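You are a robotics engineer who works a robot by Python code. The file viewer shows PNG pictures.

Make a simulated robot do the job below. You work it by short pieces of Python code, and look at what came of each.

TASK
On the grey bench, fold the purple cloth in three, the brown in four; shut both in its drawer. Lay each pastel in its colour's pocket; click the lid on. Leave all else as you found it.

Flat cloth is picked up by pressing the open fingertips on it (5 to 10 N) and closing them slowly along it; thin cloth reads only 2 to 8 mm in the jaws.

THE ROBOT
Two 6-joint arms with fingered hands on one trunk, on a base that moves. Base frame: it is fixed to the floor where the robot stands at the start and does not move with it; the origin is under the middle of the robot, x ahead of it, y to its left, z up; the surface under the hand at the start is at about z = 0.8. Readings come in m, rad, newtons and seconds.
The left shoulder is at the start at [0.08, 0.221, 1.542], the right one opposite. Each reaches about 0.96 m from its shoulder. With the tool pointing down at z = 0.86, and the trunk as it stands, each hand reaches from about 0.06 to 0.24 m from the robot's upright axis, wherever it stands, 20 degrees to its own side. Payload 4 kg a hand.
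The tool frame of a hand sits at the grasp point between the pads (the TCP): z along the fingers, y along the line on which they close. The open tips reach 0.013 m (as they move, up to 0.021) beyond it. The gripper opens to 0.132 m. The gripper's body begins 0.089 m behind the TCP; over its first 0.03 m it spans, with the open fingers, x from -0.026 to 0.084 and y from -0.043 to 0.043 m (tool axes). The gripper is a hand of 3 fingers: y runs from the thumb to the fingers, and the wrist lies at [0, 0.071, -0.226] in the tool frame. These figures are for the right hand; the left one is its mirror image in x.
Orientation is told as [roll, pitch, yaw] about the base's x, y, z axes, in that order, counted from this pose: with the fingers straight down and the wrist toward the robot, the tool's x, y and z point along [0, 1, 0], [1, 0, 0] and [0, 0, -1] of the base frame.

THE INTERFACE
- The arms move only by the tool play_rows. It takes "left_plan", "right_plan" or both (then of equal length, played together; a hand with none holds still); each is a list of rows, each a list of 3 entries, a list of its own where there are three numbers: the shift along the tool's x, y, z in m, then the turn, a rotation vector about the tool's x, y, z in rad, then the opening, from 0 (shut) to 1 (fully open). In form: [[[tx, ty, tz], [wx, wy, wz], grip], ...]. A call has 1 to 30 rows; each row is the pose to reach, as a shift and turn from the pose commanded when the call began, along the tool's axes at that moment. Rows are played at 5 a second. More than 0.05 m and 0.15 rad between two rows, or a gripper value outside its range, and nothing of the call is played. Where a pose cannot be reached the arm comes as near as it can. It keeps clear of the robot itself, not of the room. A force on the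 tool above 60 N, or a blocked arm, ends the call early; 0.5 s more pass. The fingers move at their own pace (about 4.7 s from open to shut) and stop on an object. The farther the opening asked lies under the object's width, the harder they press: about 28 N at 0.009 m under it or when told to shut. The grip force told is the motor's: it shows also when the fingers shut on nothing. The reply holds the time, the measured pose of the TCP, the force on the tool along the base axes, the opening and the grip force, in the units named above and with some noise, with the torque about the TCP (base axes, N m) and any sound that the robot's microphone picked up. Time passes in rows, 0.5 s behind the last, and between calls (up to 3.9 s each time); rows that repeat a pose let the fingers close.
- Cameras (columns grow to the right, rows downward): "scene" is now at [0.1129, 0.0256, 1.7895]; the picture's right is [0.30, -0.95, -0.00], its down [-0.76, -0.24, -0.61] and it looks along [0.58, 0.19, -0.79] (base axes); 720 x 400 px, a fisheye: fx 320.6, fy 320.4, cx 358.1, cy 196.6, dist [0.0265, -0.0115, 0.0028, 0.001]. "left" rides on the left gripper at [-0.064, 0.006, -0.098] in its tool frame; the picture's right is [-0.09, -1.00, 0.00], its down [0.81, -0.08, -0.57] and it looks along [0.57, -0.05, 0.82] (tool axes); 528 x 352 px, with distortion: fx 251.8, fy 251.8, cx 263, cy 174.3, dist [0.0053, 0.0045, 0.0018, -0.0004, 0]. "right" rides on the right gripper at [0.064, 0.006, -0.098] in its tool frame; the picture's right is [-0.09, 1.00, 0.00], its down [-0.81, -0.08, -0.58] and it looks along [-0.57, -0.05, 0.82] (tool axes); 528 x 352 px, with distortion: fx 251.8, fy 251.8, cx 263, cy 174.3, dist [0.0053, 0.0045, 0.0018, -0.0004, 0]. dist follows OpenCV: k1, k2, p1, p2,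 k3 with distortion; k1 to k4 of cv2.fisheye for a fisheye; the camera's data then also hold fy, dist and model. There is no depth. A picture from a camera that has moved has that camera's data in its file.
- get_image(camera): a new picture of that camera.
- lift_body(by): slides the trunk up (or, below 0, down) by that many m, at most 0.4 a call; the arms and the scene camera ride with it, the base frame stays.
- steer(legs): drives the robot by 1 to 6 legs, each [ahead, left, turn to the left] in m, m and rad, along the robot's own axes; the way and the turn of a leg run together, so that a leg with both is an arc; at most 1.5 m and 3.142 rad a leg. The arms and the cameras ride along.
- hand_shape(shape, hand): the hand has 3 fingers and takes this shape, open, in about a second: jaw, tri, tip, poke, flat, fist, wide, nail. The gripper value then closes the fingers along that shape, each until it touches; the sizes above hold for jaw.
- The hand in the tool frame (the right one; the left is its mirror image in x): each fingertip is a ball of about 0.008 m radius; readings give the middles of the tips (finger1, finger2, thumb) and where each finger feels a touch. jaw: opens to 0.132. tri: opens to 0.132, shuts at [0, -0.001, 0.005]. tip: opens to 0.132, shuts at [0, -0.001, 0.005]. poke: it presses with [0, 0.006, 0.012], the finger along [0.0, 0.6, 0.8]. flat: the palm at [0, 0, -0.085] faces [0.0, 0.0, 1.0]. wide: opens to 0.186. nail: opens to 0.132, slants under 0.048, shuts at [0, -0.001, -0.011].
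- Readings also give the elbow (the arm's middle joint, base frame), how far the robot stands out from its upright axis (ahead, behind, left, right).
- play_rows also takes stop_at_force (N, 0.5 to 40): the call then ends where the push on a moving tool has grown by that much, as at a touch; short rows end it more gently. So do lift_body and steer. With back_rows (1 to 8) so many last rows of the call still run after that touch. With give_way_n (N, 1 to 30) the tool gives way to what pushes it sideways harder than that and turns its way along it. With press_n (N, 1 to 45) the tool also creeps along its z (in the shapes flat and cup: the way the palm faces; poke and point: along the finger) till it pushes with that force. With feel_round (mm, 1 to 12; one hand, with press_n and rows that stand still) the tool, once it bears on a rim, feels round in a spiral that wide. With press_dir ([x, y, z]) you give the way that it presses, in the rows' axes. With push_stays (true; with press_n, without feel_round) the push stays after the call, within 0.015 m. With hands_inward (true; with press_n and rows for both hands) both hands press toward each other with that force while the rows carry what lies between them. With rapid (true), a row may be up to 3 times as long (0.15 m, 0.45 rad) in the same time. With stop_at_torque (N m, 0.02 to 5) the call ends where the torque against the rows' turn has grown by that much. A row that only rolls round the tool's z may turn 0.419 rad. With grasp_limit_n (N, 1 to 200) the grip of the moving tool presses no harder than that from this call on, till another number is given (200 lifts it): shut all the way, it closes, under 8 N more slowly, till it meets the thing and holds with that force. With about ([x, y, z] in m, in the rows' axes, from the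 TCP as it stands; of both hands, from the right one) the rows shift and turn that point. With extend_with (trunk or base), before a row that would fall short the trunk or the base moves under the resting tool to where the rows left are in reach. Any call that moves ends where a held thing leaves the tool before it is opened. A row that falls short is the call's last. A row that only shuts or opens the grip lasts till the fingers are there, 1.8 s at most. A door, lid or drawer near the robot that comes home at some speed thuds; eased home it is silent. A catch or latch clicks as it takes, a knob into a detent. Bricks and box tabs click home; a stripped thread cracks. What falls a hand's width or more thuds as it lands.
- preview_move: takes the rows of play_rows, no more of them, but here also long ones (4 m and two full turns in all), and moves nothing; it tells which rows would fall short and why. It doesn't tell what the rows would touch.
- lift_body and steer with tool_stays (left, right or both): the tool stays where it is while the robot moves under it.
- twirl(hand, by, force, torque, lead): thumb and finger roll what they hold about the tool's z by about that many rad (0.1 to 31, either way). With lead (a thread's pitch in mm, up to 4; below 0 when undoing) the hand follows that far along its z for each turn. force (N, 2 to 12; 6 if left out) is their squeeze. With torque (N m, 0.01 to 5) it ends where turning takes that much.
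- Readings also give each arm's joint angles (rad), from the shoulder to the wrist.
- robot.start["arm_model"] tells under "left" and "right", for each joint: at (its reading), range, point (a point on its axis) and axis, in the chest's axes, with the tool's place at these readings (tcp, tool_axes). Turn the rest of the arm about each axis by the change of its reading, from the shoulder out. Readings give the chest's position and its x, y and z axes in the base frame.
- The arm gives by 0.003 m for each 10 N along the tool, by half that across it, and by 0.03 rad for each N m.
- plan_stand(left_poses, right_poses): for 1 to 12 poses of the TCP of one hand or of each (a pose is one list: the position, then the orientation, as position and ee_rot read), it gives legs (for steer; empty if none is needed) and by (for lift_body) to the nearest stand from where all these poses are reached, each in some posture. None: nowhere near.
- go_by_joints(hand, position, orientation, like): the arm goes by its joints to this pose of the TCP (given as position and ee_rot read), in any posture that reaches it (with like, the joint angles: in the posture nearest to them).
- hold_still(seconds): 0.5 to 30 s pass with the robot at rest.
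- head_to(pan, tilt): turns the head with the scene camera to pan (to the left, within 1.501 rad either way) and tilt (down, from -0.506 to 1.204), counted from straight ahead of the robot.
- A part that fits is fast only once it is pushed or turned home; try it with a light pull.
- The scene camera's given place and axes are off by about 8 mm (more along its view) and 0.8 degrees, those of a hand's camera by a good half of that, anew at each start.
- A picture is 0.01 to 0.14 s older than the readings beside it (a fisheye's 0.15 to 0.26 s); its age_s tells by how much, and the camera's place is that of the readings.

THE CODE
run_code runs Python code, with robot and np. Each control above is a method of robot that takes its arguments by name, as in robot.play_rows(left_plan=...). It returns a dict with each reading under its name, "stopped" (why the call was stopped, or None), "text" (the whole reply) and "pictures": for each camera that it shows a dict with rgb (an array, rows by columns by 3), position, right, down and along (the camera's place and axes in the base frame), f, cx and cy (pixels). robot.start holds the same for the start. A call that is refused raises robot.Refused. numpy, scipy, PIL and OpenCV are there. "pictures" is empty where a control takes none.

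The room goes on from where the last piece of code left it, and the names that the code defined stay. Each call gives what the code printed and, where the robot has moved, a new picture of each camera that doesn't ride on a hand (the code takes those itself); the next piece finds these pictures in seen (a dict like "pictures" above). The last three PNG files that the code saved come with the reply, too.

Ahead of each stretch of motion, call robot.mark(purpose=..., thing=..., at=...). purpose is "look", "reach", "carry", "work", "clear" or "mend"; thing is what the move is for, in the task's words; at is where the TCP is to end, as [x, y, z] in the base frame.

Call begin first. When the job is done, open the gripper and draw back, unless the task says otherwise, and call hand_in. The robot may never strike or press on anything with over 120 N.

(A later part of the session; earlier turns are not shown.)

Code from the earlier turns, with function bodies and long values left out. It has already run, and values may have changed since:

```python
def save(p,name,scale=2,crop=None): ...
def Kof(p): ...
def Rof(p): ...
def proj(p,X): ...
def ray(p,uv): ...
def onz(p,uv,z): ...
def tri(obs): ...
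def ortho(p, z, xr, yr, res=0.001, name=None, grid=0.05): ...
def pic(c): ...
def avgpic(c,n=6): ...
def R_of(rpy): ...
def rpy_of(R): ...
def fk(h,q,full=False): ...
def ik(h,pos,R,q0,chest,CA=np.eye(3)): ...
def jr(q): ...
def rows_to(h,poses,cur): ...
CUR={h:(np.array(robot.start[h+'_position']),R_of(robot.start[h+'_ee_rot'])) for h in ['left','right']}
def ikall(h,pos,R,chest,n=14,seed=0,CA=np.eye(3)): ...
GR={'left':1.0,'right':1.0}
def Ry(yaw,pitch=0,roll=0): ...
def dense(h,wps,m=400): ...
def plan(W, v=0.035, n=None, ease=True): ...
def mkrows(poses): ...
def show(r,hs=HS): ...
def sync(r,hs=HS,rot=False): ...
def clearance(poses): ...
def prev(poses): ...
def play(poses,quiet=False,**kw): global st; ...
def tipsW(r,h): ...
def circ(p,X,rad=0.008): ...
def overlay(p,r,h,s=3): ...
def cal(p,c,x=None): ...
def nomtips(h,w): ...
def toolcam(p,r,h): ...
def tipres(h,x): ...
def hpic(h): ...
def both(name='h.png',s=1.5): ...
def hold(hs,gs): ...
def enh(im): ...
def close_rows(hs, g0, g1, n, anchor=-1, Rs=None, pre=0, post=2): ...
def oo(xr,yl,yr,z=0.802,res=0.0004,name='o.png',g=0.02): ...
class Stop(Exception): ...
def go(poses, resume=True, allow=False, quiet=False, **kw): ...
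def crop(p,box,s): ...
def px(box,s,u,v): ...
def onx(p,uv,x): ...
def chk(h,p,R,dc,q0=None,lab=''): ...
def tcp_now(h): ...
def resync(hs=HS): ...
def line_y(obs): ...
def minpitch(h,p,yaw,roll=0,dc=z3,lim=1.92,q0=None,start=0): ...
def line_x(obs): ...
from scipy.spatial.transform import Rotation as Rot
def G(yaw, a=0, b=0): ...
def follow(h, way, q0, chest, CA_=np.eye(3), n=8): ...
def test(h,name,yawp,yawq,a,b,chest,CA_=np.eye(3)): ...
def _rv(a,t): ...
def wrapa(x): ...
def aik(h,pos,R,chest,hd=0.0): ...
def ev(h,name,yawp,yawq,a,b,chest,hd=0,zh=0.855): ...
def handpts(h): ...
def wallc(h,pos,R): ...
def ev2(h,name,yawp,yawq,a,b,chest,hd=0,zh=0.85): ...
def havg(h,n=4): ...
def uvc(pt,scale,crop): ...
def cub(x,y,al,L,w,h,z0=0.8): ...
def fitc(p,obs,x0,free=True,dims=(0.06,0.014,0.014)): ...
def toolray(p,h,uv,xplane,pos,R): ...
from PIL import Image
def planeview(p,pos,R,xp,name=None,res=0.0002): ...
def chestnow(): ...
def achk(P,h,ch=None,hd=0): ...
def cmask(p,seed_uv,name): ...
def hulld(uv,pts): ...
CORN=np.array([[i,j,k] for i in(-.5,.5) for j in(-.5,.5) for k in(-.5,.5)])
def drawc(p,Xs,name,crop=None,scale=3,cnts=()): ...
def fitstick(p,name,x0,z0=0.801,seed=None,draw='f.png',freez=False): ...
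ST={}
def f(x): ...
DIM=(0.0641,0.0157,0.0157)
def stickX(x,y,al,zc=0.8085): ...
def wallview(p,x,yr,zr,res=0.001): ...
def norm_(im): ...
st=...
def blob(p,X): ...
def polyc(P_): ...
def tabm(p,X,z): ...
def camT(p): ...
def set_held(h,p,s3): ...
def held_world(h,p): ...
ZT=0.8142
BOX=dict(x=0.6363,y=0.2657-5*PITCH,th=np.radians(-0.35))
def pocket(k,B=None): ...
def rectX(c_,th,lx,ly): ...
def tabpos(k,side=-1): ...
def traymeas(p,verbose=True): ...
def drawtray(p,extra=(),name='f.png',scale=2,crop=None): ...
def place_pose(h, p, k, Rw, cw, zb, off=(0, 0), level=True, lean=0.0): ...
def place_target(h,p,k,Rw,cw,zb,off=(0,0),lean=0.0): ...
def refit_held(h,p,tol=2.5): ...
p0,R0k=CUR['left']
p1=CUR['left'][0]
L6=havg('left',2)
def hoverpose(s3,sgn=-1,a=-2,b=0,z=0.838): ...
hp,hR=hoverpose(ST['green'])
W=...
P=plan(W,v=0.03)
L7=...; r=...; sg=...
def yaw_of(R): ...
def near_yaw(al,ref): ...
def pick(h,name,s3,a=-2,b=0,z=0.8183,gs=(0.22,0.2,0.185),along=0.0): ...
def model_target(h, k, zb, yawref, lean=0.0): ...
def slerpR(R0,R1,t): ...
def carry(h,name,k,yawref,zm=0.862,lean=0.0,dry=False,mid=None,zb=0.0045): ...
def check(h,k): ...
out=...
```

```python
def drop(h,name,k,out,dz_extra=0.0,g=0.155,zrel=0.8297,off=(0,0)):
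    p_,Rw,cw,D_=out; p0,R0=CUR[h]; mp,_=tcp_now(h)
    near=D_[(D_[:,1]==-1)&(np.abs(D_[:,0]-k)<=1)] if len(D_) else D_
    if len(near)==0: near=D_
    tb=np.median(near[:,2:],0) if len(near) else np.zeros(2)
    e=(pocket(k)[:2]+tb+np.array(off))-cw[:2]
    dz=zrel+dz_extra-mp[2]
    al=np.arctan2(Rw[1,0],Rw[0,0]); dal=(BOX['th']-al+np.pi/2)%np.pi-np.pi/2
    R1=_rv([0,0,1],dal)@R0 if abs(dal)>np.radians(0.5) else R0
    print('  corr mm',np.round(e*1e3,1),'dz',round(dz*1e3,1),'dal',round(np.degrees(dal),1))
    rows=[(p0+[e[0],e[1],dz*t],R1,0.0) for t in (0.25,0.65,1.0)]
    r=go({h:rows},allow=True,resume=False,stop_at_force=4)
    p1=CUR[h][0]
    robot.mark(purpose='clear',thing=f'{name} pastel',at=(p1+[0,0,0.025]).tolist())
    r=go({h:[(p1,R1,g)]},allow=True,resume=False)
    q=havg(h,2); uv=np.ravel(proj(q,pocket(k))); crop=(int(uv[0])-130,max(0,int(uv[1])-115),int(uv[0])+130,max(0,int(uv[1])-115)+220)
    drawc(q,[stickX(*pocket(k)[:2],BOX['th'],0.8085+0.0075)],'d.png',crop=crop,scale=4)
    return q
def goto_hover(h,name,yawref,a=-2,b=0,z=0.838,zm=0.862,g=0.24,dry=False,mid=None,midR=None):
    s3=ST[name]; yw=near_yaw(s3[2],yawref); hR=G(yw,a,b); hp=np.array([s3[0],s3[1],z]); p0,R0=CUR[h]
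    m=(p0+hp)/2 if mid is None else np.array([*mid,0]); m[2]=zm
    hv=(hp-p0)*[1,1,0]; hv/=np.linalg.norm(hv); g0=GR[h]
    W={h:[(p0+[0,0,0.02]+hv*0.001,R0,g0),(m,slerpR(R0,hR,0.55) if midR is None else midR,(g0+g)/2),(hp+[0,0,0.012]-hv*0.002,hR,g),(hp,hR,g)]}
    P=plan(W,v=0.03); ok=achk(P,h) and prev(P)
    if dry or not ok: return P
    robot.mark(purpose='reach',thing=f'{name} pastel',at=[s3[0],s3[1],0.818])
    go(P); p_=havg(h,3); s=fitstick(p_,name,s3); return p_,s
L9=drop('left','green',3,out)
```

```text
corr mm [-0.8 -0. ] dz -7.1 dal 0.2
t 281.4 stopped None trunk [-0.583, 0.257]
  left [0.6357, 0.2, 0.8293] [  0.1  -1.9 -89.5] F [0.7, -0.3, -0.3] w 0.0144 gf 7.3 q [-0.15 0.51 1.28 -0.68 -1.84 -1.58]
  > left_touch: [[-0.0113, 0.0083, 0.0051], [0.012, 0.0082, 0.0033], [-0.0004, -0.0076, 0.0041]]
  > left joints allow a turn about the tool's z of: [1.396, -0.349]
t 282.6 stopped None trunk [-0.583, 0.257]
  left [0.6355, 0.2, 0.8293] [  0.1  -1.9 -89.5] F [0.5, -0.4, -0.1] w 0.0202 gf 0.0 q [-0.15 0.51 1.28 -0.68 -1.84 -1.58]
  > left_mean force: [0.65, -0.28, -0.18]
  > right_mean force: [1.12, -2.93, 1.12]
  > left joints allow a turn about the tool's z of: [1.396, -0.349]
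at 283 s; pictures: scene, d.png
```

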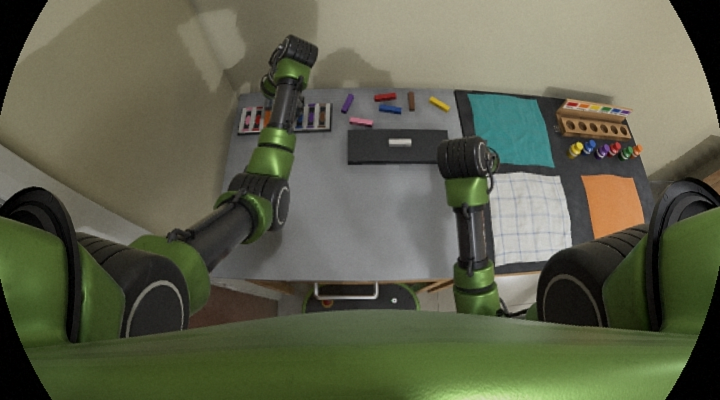

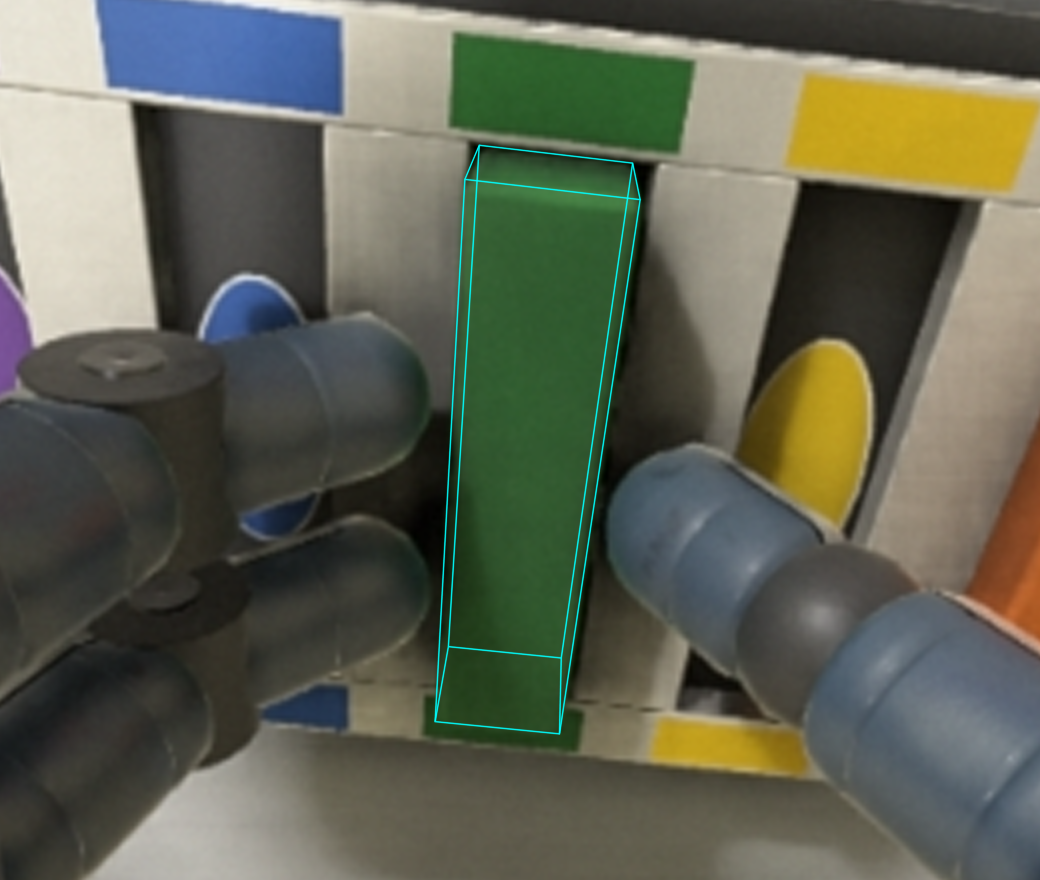

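```python
ST['purple']=np.array([0.6813,0.0315,-21.5])
o_=goto_hover('left','purple',-111)
if isinstance(o_,tuple):
    L10,sp=o_; save(L10,'hl.png',2)
    if np.linalg.norm(sp[:2]-ST['purple'][:2])<0.005:
        L11,sp2=pick('left','purple',sp)
        if 0.010<st['left_gripper_width']<0.017:
            out=carry('left','purple',1,-90)
```

```text
left: rows 9 Dmax 0.682 j5 -1.87..-1.63 j6 -1.65..-1.58 maxx 0.724 maxy 0.257 elbz 1.025
 clear left maxy 0.253 maxx 0.713 ikerr 0.0000 |j5| 1.87 |j6| 1.65 [-0.41 0.76 0.87 -0.66 -1.63 -1.58]
9 rows: every row is in reach
t 284.8 stopped None trunk [-0.583, 0.257]
  left [0.6812, 0.0307, 0.8382] [  -0.2   -2.1 -111.3] F [1.1, -0.4, 0.0] w 0.032 gf 0.2 q [-0.41 0.74 0.90 -0.66 -1.65 -1.59]
  > left joints allow a turn about the tool's z of: [1.396, -0.698]
purple: x 0.6811 y 0.0336 ang -22.0  medres 0.28 n 317
t 287.4 stopped None trunk [-0.583, 0.257]
  left [0.681, 0.0328, 0.8182] [  -0.2   -2.2 -111.8] F [0.5, -0.9, 0.0] w 0.0119 gf 8.1 q [-0.41 0.74 0.84 -0.66 -1.60 -1.56]
  > left_mean force: [0.51, -0.78, 0.17]
  > left_touch: [[-0.0111, 0.0082, 0.0053], [0.0121, 0.0087, 0.0049], [-0.0007, -0.0083, 0.0032]]
  > right_mean force: [0.87, -2.83, 1.04]
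  > left joints allow a turn about the tool's z of: [1.222, -0.524]
purple: x 0.6814 y 0.0340 ang -23.4  medres 0.49 n 361
  left: rows 8 Dmax 0.684 j5 -1.91..-1.61 j6 -1.60..-1.48 maxx 0.723 maxy 0.193 elbz 1.034
 clear left maxy 0.226 maxx 0.712 ikerr 0.0000 |j5| 1.91 |j6| 1.60 [-0.26 0.56 1.20 -0.67 -1.89 -1.48]
8 rows: every row is in reach
t 289.5 stopped None trunk [-0.583, 0.257]
  left [0.636, 0.1365, 0.8358] [  0.  -2. -89.] F [1.1, -0.8, -0.2] w 0.0115 gf 7.9 q [-0.26 0.55 1.23 -0.68 -1.90 -1.48]
  > left_touch: [[-0.0115, 0.0081, 0.0047], [0.0116, 0.0091, 0.0054], [0.0009, -0.0086, 0.004]]
  > left joints allow a turn about the tool's z of: [1.571, -0.175]
  held corr mm [-0.8 -0.   0. ] deg [ 0. -0. -0.] medres 0.28 inl 0.89
  tabs mm [(0, -1, np.float64(0.7), np.float64(1.3)), (1, -1, np.float64(0.7), np.float64(1.1)), (2, -1, np.float64(0.7), np.float64(1.5)), (3, -1, np.float64(0.7), np.float64(1.4))]
  stick-pocket mm [ 0.6  0.7 12.3] [ 0.1 -0.2 -0.5]
at 289 s; pictures: scene, hl.png, f.png
```

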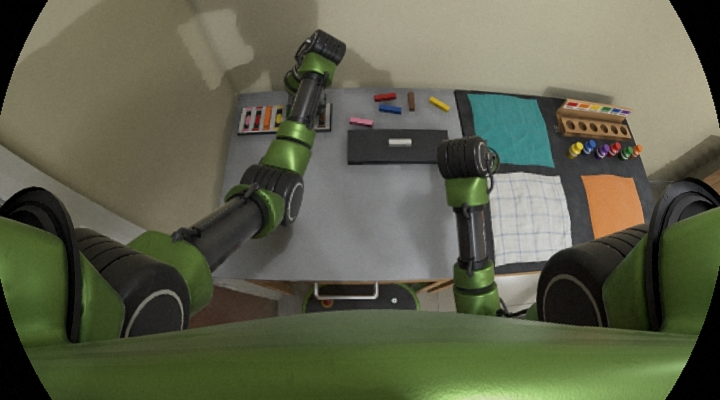

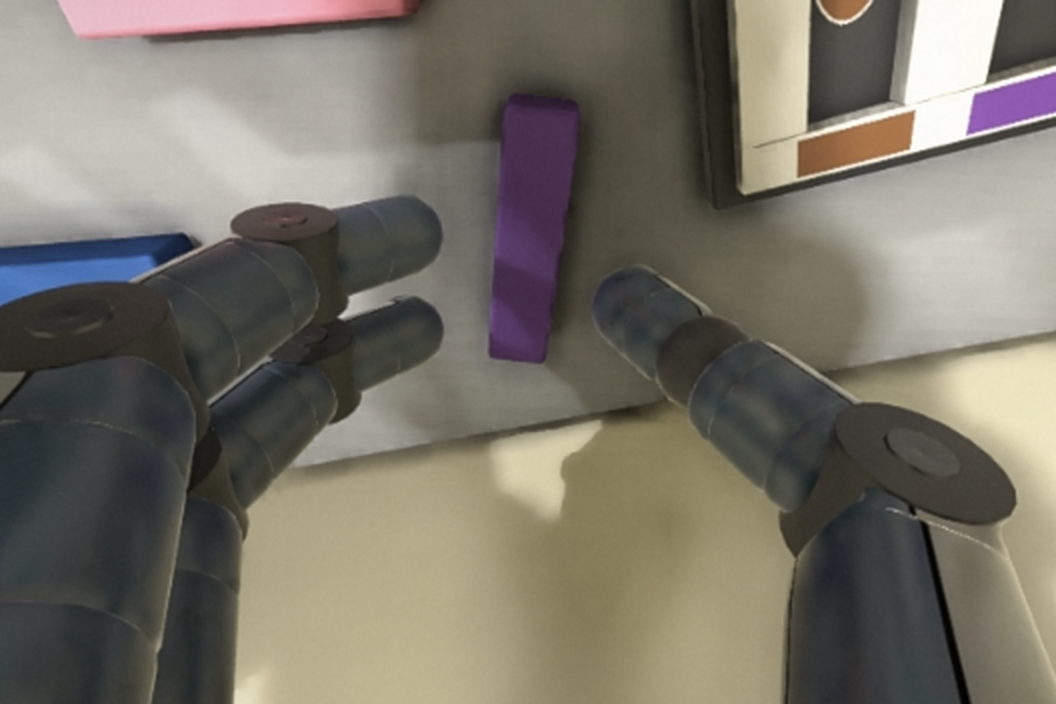

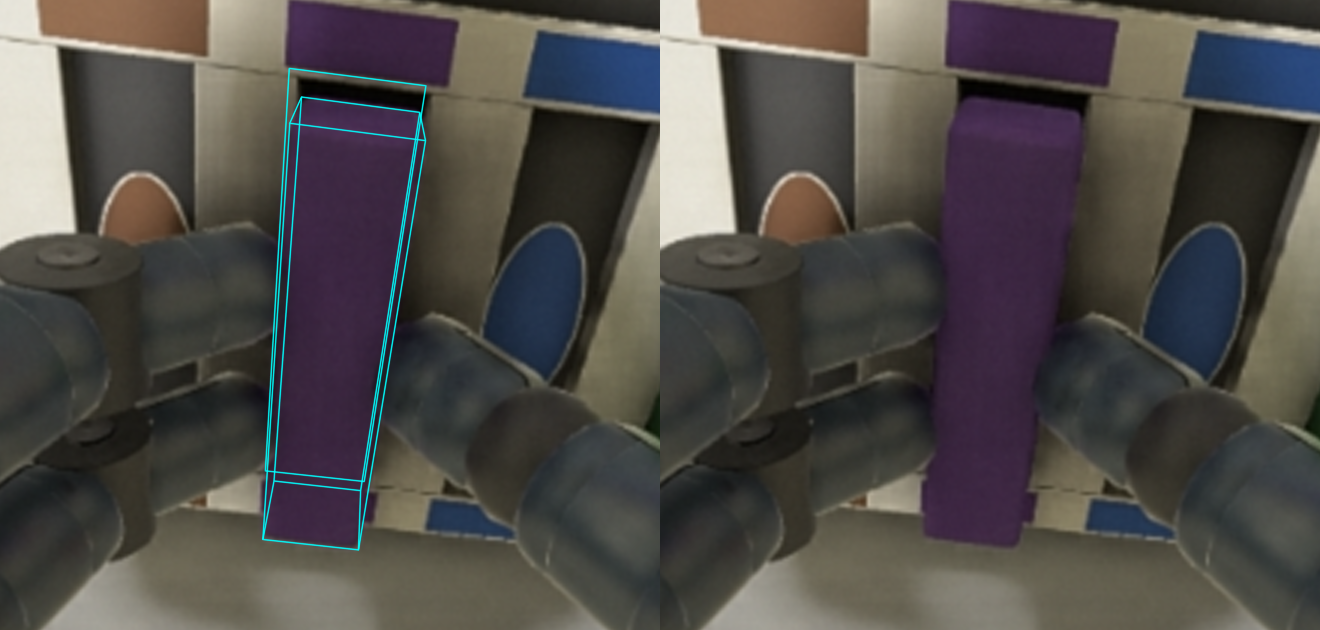

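```python
L12=drop('left','purple',1,out)
S1=avgpic('scene',6)
ortho(S1,0.8167,(0.46,0.76),(-0.30,0.10),0.0004,'o.png',0.02)
ortho(L7,0.8167,(0.46,0.76),(-0.15,0.12),0.0004,'o2.png',0.02)
for n_ in ('purple','pink','blue','red','brown','yellow'):
    try: fitstick(S1,n_,ST[n_],draw=None)
    except Exception as e: print(n_,e)
print(fitstick(L7,'red',ST['red'],draw=None))
```

```text
corr mm [0.1 0.5] dz -6.3 dal 0.1
t 290.5 stopped None trunk [-0.583, 0.257]
  left [0.6363, 0.1367, 0.8298] [ -0.1  -2.  -89. ] F [0.9, -0.6, -0.7] w 0.0115 gf 8.0 q [-0.26 0.55 1.21 -0.67 -1.89 -1.47]
  > left_touch: [[-0.0112, 0.0081, 0.0046], [0.0126, 0.0096, 0.0044], [0.0001, -0.0077, 0.0035]]
  > left joints allow a turn about the tool's z of: [1.571, -0.175]
t 291.5 stopped None trunk [-0.583, 0.257]
  left [0.6364, 0.1366, 0.83] [  0.  -2. -89.] F [1.0, -0.6, -0.5] w 0.0194 gf 0.0 q [-0.26 0.55 1.21 -0.67 -1.89 -1.47]
  > left_mean force: [0.94, -0.72, -0.52]
  > right_mean force: [0.84, -2.92, 1.05]
  > left joints allow a turn about the tool's z of: [1.571, -0.175]
purple: x 0.5480 y 0.1176 ang 1093.7  medres 99.75 n 1237
pink: x 0.6117 y -0.0058 ang 79.2  medres 0.14 n 57
blue: x 0.6580 y -0.0892 ang 80.2  medres 0.24 n 54
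red: x 0.7027 y -0.0755 ang 98.8  medres 0.57 n 49
brown: x 0.6931 y -0.1542 ang -2.9  medres 0.24 n 42
yellow: x 0.6823 y -0.2382 ang 53.8  medres 0.13 n 48
red: x 0.7009 y -0.0770 ang 102.3  medres 0.96 n 137
[  0.701  -0.077 102.288]
at 292 s; pictures: scene, d.png, o.png, o2.png
```

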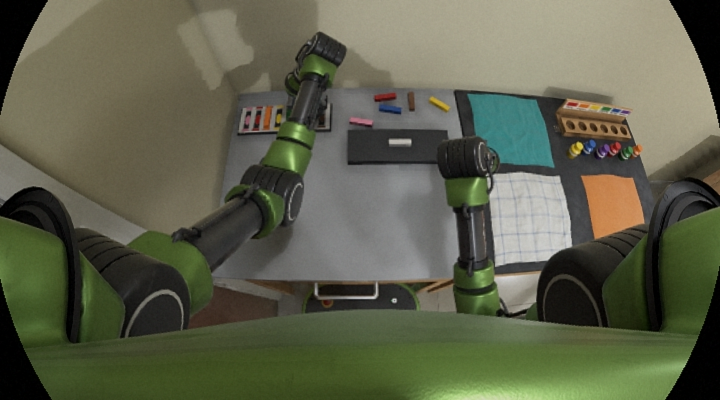

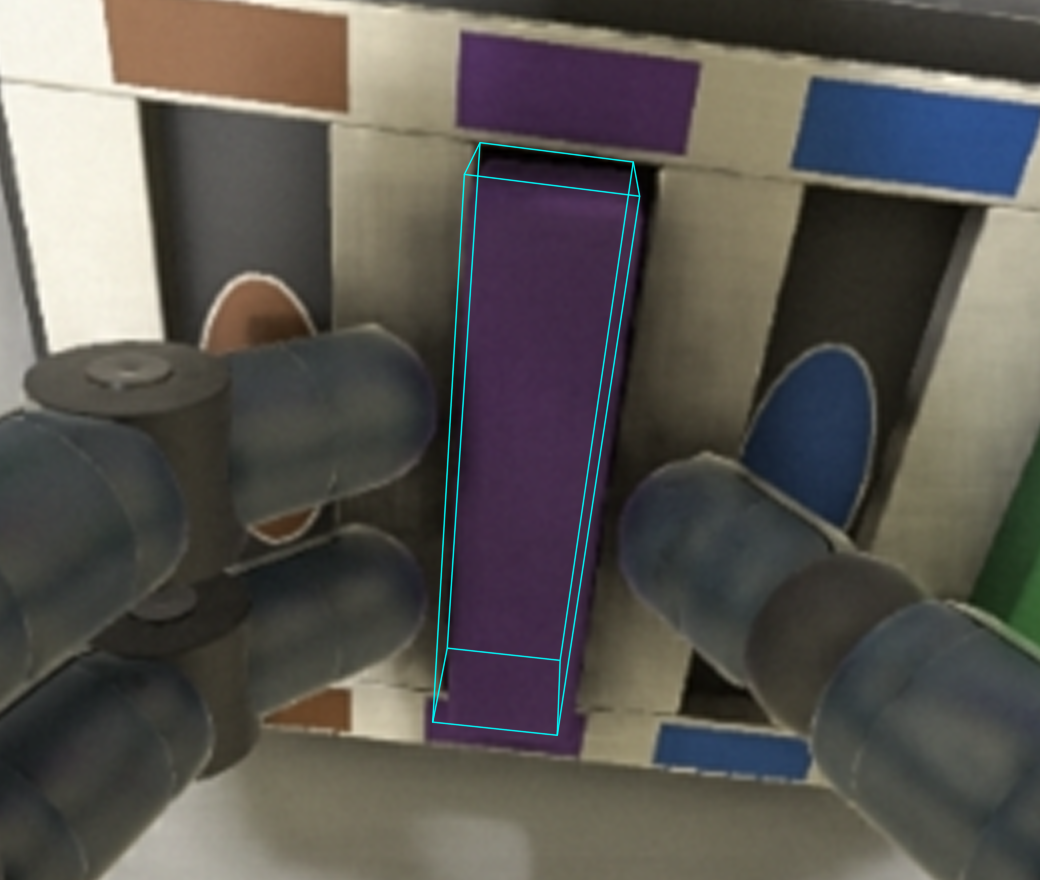

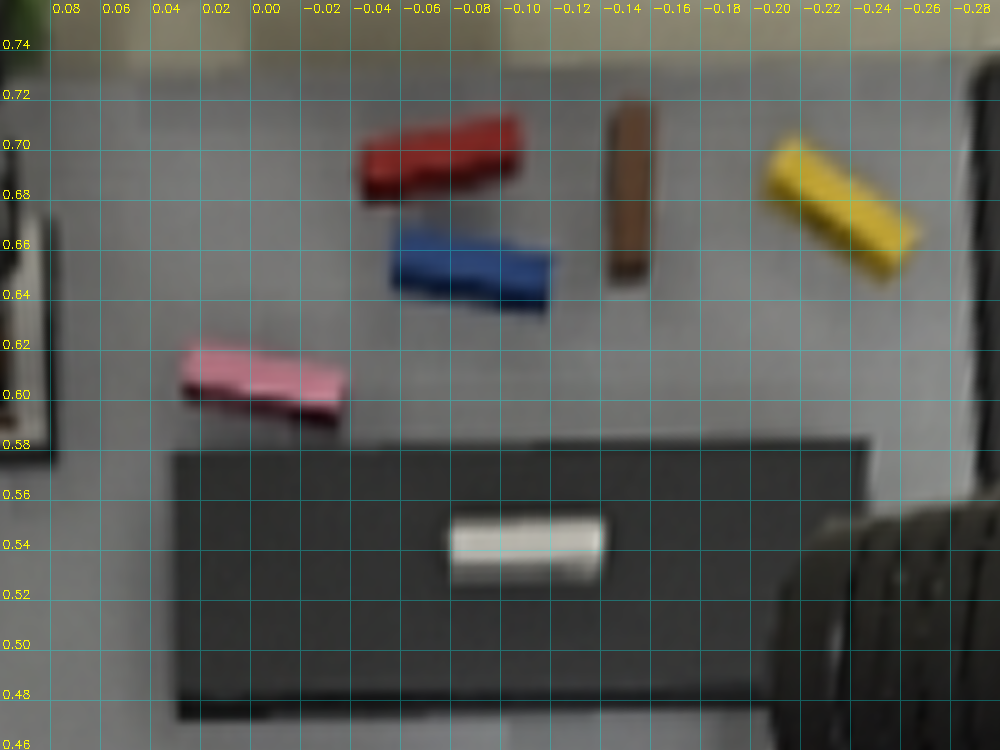

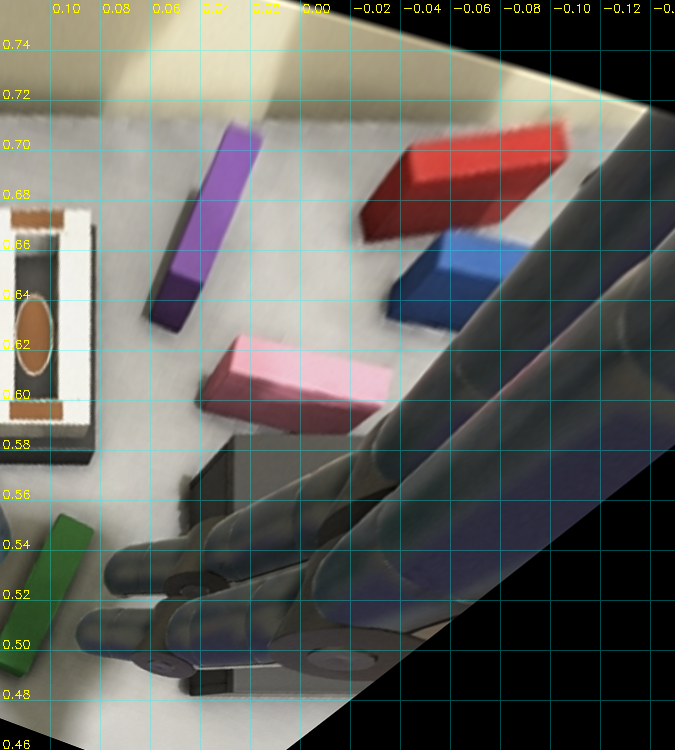

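```python
ST['blue']=np.array([0.659,-0.0905,79.8]); ST['red']=np.array([0.704,-0.078,100.5]); ST['pink']=np.array([0.6125,-0.005,78.0]); ST['brown']=np.array([0.693,-0.156,-2.2]); ST['yellow']=np.array([0.6827,-0.2405,53.3])
o_=goto_hover('left','blue',-190,zm=0.86)
if isinstance(o_,tuple):
    L13,sb=o_; save(L13,'hl.png',2)
    for n_ in ('red','brown','yellow'):
        try: fitstick(L13,n_,ST[n_],draw=None)
        except Exception as e: print(n_,e)
```

```text
left: rows 26 Dmax 0.653 j5 -1.92..-1.10 j6 -2.77..-1.47 maxx 0.717 maxy 0.194 elbz 1.028
 clear left maxy 0.226 maxx 0.693 ikerr 0.0000 |j5| 1.92 |j6| 2.77 [-0.53 0.64 1.09 -0.24 -1.10 -2.75]
26 rows: every row is in reach
t 297.6 stopped None trunk [-0.583, 0.257]
  left [0.659, -0.0911, 0.8379] [  0.   -2.2 169.8] F [0.7, -0.7, 0.4] w 0.0292 gf 0.1 q [-0.53 0.63 1.10 -0.24 -1.11 -2.75]
  > left joints allow a turn about the tool's z of: [0.175, -1.222]
blue: x 0.6600 y -0.0911 ang 79.1  medres 0.27 n 314
red: x 0.7056 y -0.0790 ang 99.1  medres 0.24 n 354
brown: x 0.6910 y -0.1563 ang 0.2  medres 1.01 n 225
yellow: x 0.6803 y -0.2386 ang 52.7  medres 0.33 n 165
at 298 s; pictures: scene, f.png, hl.png
```

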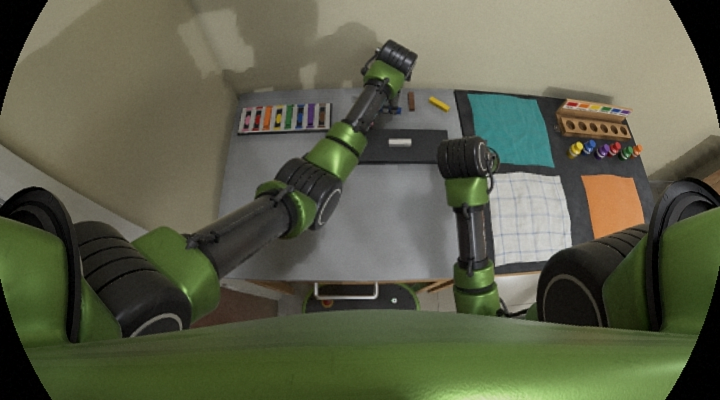

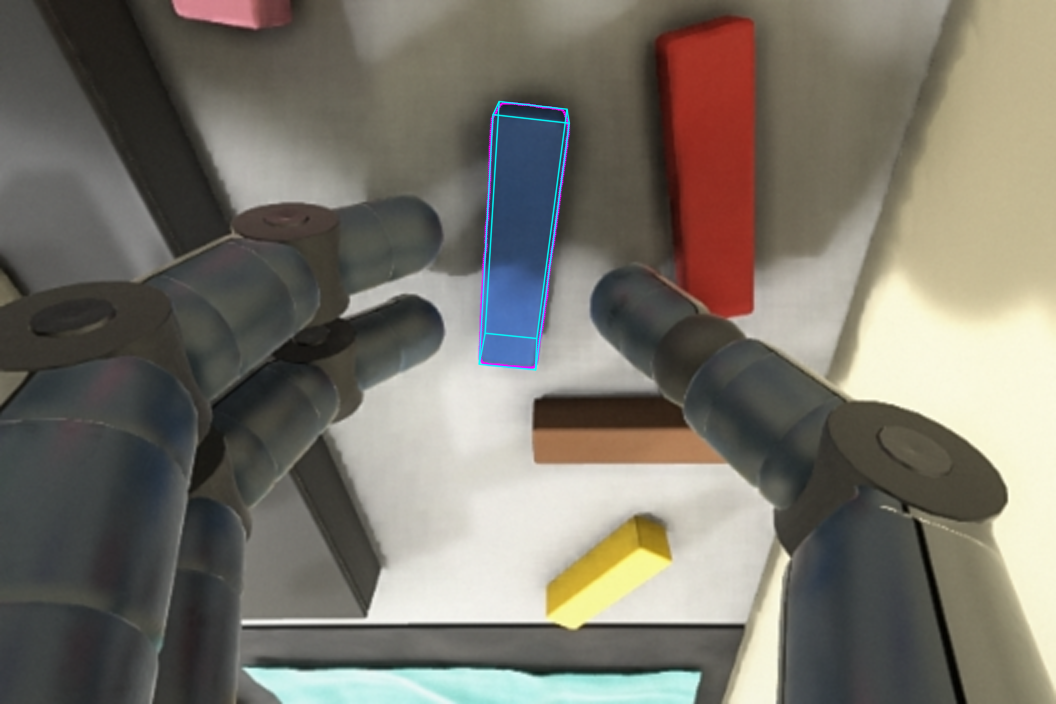

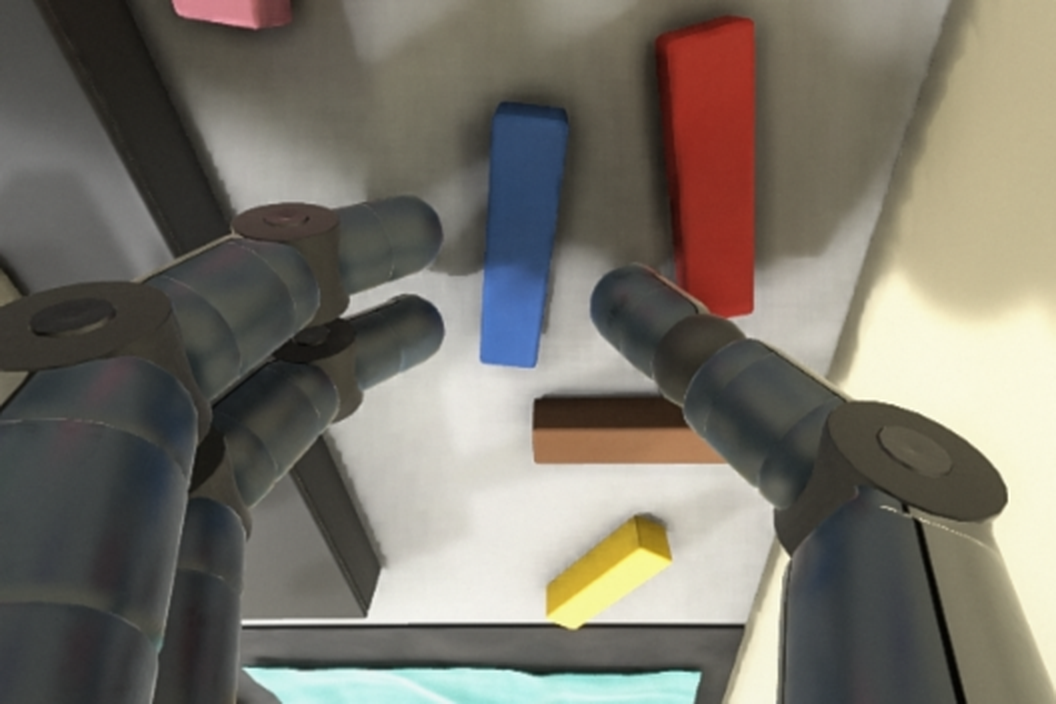

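```python
ST['red']=np.array([0.7056,-0.079,99.3]); ST['yellow']=np.array([0.681,-0.240,53.0])
R1=havg('right',4); L13=havg('left',4); S2=avgpic('scene',4)
rows_=[np.hstack([wallview(q_,x,(-0.30,0.08),(0.76,0.98),0.0008) for q_ in (L13,R1,S2)]) for x in (0.746,0.756,0.766,0.776)]
Image.fromarray(np.vstack(rows_)).save('w.png'); save(R1,'hr.png',2)
print([np.round(onz(L13,(u/2,v/2),0.801)[0],4).tolist() for u,v in [(948,5),(880,228),(832,372),(745,625)]])
```

```text
[[0.7515, -0.0489, 0.801], [0.7526, -0.0963, 0.801], [0.7522, -0.1431, 0.801], [0.7488, -0.2971, 0.801]]
at 298 s; pictures: w.png, hr.png
```

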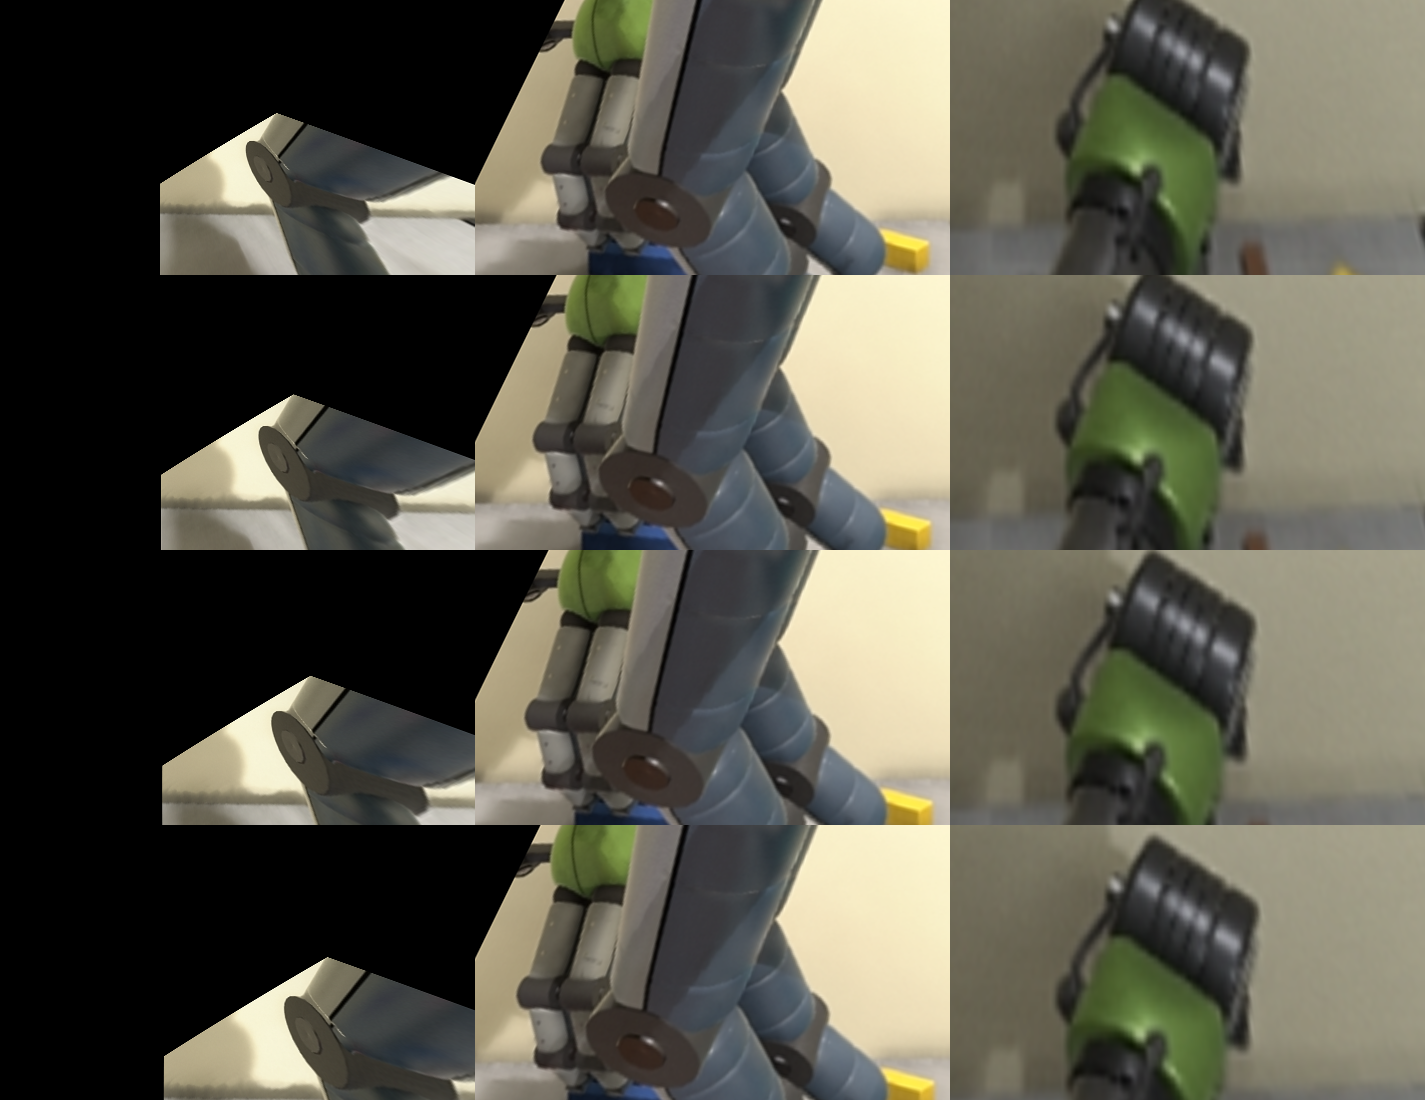

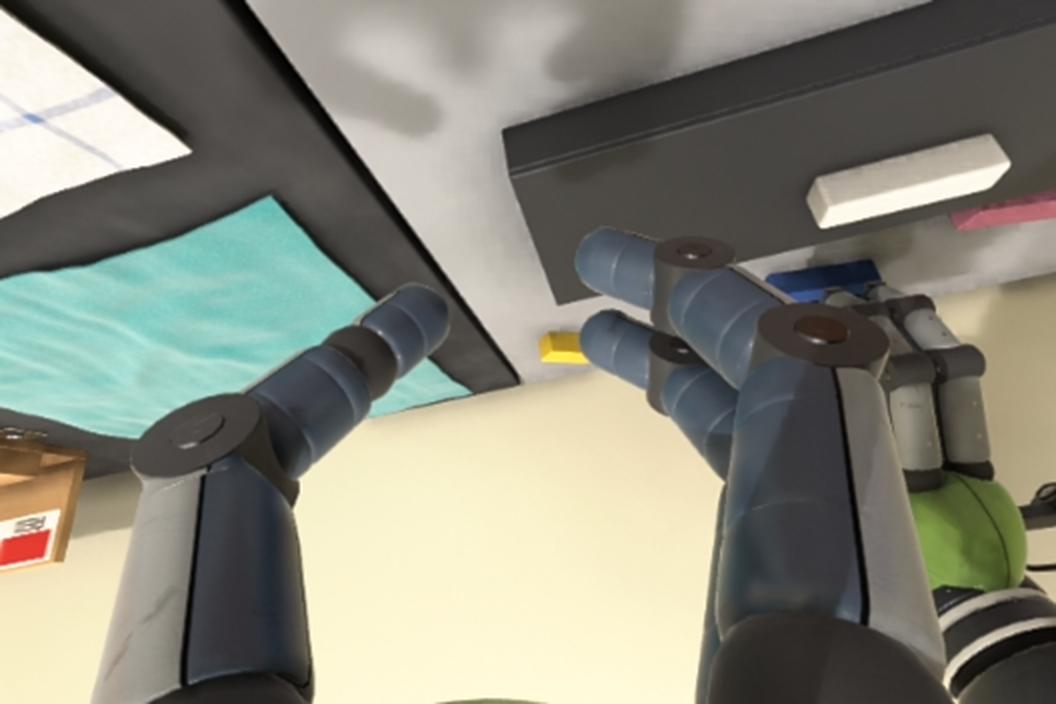

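```python
def sstep(t): t=np.clip(t,0,1); return t*t*(3-2*t)
def trap(t,a=0.25):
    t=np.clip(t,0,1); v=1/(1-a)
    return np.where(t<a,v*t*t/(2*a),np.where(t>1-a,1-v*(1-t)**2/(2*a),v*(t-a/2)))
def arc(h,p1,R1,g1,zm=0.862,up=2,down=2,bow=(0,0),Rmid=None,vmax=0.04,wmax=0.142):
    p0,R0=CUR[h]; g0=GR[h]; p1=np.array(p1,float)
    for n in range(6,60):
        rows=[]; pp,Rp=p0,R0; ok=True
        for i in range(1,n+1):
            s=float(trap((i-up+0.6)/(n-up-down+1.2),0.22))
            pos=p0+(p1-p0)*s; pos[:2]+=np.array(bow)*4*s*(1-s)
            zu=p0[2]+(zm-p0[2])*np.sin(min(1,i/(up+1.5))*np.pi/2)**1.3; zd=p1[2]+(zm-p1[2])*np.sin(min(1,(n-i)/(down+1.8))*np.pi/2)**1.6
            pos[2]=zu+zd-zm
            R=slerpR(R0,R1,s) if Rmid is None else Rmid(s)
            if np.linalg.norm(pos-pp)>vmax or Rot.from_matrix(Rp.T@R).magnitude()>wmax: ok=False;break
            rows.append((pos,R,g0+(g1-g0)*s)); pp,Rp=pos,R
        if ok: return {h:rows}
def carry(h,name,k,yawref,zm=0.862,lean=0.0,dry=False,zb=0.0055,bow=(0,0),off=(0,0)):
    tp,tR,d=model_target(h,k,ZT+zb,yawref,lean); tp=tp+[off[0],off[1],0]
    P=arc(h,tp,tR,0.0,zm=zm,bow=bow)
    ok=achk(P,h) and prev(P)
    if dry or not ok: return P
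    robot.mark(purpose='carry',thing=f'{name} pastel',at=(tp-[0,0,0.006]).tolist())
    go(P); return check(h,k)
def goto_hover(h,name,yawref,a=-2,b=0,z=0.838,zm=0.86,g=0.24,dry=False,yaw=None,bow=(0,0),off=(0,0)):
    s3=ST[name]; yw=near_yaw(s3[2],yawref) if yaw is None else yaw; hR=G(yw,a,b); hp=np.array([s3[0]+off[0],s3[1]+off[1],z])
    P=arc(h,hp,hR,g,zm=zm,down=1,bow=bow); ok=achk(P,h) and prev(P)
    if dry or not ok: return P
    robot.mark(purpose='reach',thing=f'{name} pastel',at=[s3[0],s3[1],0.818])
    go(P); p_=havg(h,3); s=fitstick(p_,name,s3); return p_,s
L14,sb2=pick('left','blue',sb,z=0.819)
P=carry('left','blue',2,-90,dry=True,off=(0.0003,0.0007))
for p_,R,g in P['left']: print(np.round(p_,4).tolist(),round(yaw_of(R),1))
```

```text
t 299.8 stopped None trunk [-0.583, 0.257]
  left [0.66, -0.0912, 0.819] [ -0.1  -2.2 169.3] F [0.8, -0.5, -0.1] w 0.013 gf 8.3 q [-0.53 0.63 1.05 -0.24 -1.06 -2.75]
  > left_mean force: [0.8, -0.8, 0.06]
  > left_touch: [[-0.0117, 0.0085, 0.0048], [0.011, 0.0082, 0.0047], [0.0, -0.008, 0.0034]]
  > right_mean force: [0.87, -2.94, 1.06]
  > left joints allow a turn about the tool's z of: [0.175, -1.222]
blue: x 0.6621 y -0.0918 ang 80.0  medres 0.51 n 378
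  left: rows 19 Dmax 0.655 j5 -1.88..-1.08 j6 -2.77..-1.57 maxx 0.718 maxy 0.226 elbz 1.026
 clear left maxy 0.240 maxx 0.690 ikerr 0.0000 |j5| 1.88 |j6| 2.77 [-0.20 0.53 1.26 -0.68 -1.86 -1.57]
19 rows: every row is in reach
[0.6595, -0.091, 0.8335] 169.1
[0.6594, -0.0899, 0.8502] 169.5
[0.6588, -0.0836, 0.8606] 171.9
[0.6577, -0.0715, 0.862] 176.5
[0.656, -0.0536, 0.862] -176.6
[0.6541, -0.033, 0.862] -168.7
[0.6522, -0.0124, 0.862] -160.8
[0.6503, 0.0082, 0.862] -152.9
[0.6484, 0.0287, 0.862] -145.1
[0.6465, 0.0493, 0.862] -137.2
[0.6446, 0.0699, 0.862] -129.3
[0.6427, 0.0905, 0.862] -121.4
[0.6408, 0.111, 0.862] -113.5
[0.6389, 0.1316, 0.862] -105.6
[0.6373, 0.1495, 0.862] -98.8
[0.6361, 0.1616, 0.8599] -94.1
[0.6356, 0.168, 0.8526] -91.7
[0.6355, 0.169, 0.8434] -91.3
[0.6355, 0.169, 0.8378] -91.3
at 300 s; pictures: scene, f.png
```

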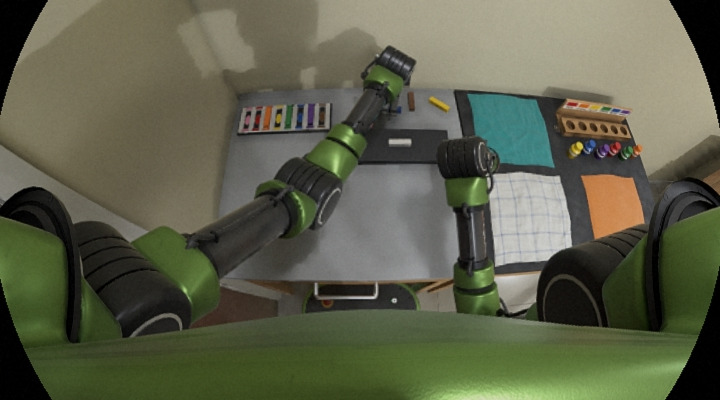

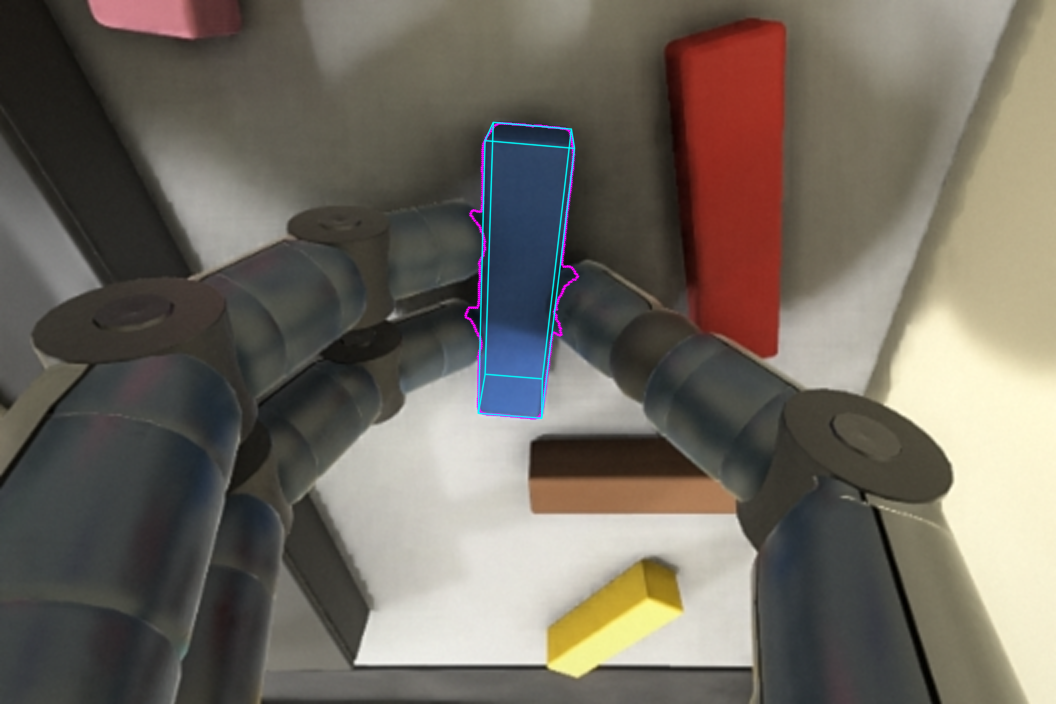

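```python
out=carry('left','blue',2,-90,off=(0.0003,0.0007))
```

```text
left: rows 19 Dmax 0.655 j5 -1.88..-1.08 j6 -2.77..-1.57 maxx 0.718 maxy 0.226 elbz 1.026
 clear left maxy 0.240 maxx 0.690 ikerr 0.0000 |j5| 1.88 |j6| 2.77 [-0.20 0.53 1.26 -0.68 -1.86 -1.57]
19 rows: every row is in reach
t 304.1 stopped None trunk [-0.583, 0.257]
  left [0.6357, 0.1698, 0.8379] [ -0.1  -1.8 -91.4] F [1.0, -0.6, -0.2] w 0.013 gf 7.9 q [-0.21 0.52 1.28 -0.69 -1.86 -1.58]
  > left_touch: [[-0.0123, 0.009, 0.0052], [0.0111, 0.0085, 0.0049], [-0.0001, -0.008, 0.0036]]
  > left joints allow a turn about the tool's z of: [1.396, -0.175]
  held corr mm [-0.9 -0.1  0.8] deg [0.  0.  0.2] medres 0.45 inl 0.76
  tabs mm [(0, -1, np.float64(0.6), np.float64(0.9)), (1, -1, np.float64(0.6), np.float64(0.9)), (2, -1, np.float64(0.6), np.float64(1.2)), (3, -1, np.float64(0.6), np.float64(1.1)), (4, -1, np.float64(0.6), np.float64(1.0)), (5, -1, np.float64(0.8), np.float64(0.4)), (6, 1, np.float64(1.7), np.float64(1.4))]
  stick-pocket mm [ 1.5  2.4 13.6] [ -0.3   0.1 179.3]
at 304 s; pictures: scene, f.png
```

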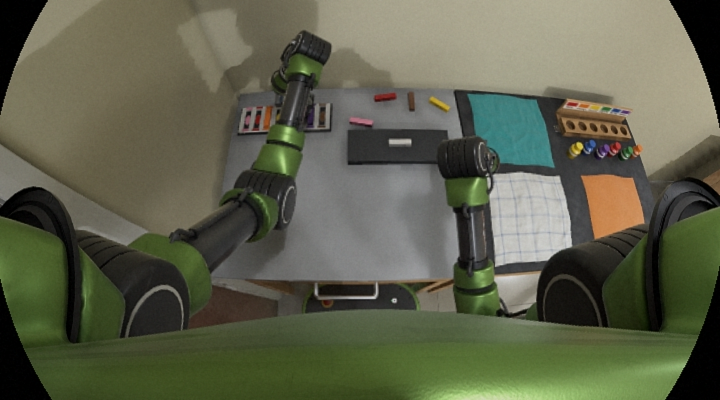

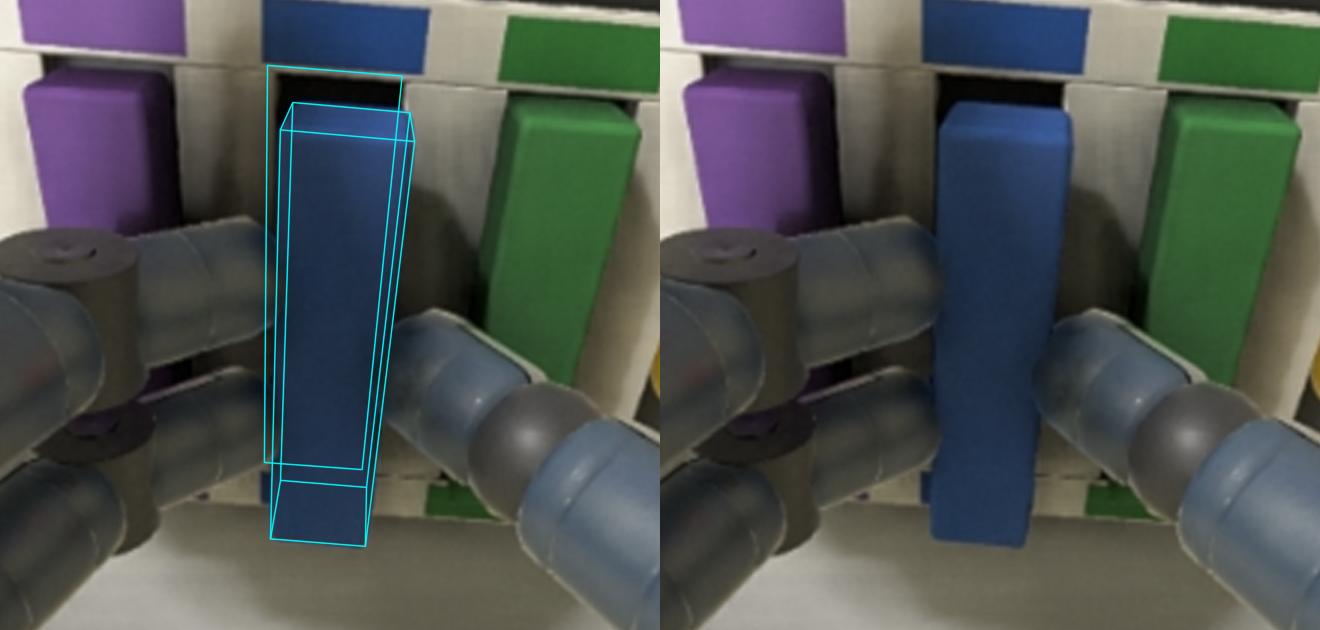

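```python
L15=drop('left','blue',2,out,zrel=0.831,g=0.142,off=(0,-0.0002))
```

```text
corr mm [-0.9 -1.4] dz -7.0 dal 0.4
t 305.1 stopped None trunk [-0.583, 0.257]
  left [0.6345, 0.1683, 0.8309] [ -0.1  -1.8 -91.4] F [1.1, -0.7, 0.0] w 0.0126 gf 8.7 q [-0.21 0.52 1.27 -0.68 -1.85 -1.56]
  > left_touch: [[-0.0118, 0.0083, 0.0047], [0.0111, 0.0089, 0.0052], [0.0007, -0.0087, 0.0039]]
  > left joints allow a turn about the tool's z of: [1.396, -0.175]
t 306.3 stopped None trunk [-0.583, 0.257]
  left [0.6345, 0.1682, 0.8313] [ -0.1  -1.8 -91.4] F [1.1, -0.9, 0.5] w 0.0187 gf 0.0 q [-0.21 0.52 1.27 -0.69 -1.85 -1.56]
  > left_mean force: [1.32, -0.82, 0.08]
  > left_touch: [[-0.0105, 0.0239, 0.0083], [0.0118, 0.0239, 0.0082], [0.0, -0.026, 0.0053]]
  > right_mean force: [0.83, -2.96, 1.07]
  > left joints allow a turn about the tool's z of: [1.396, -0.175]
at 306 s; pictures: scene, d.png
```

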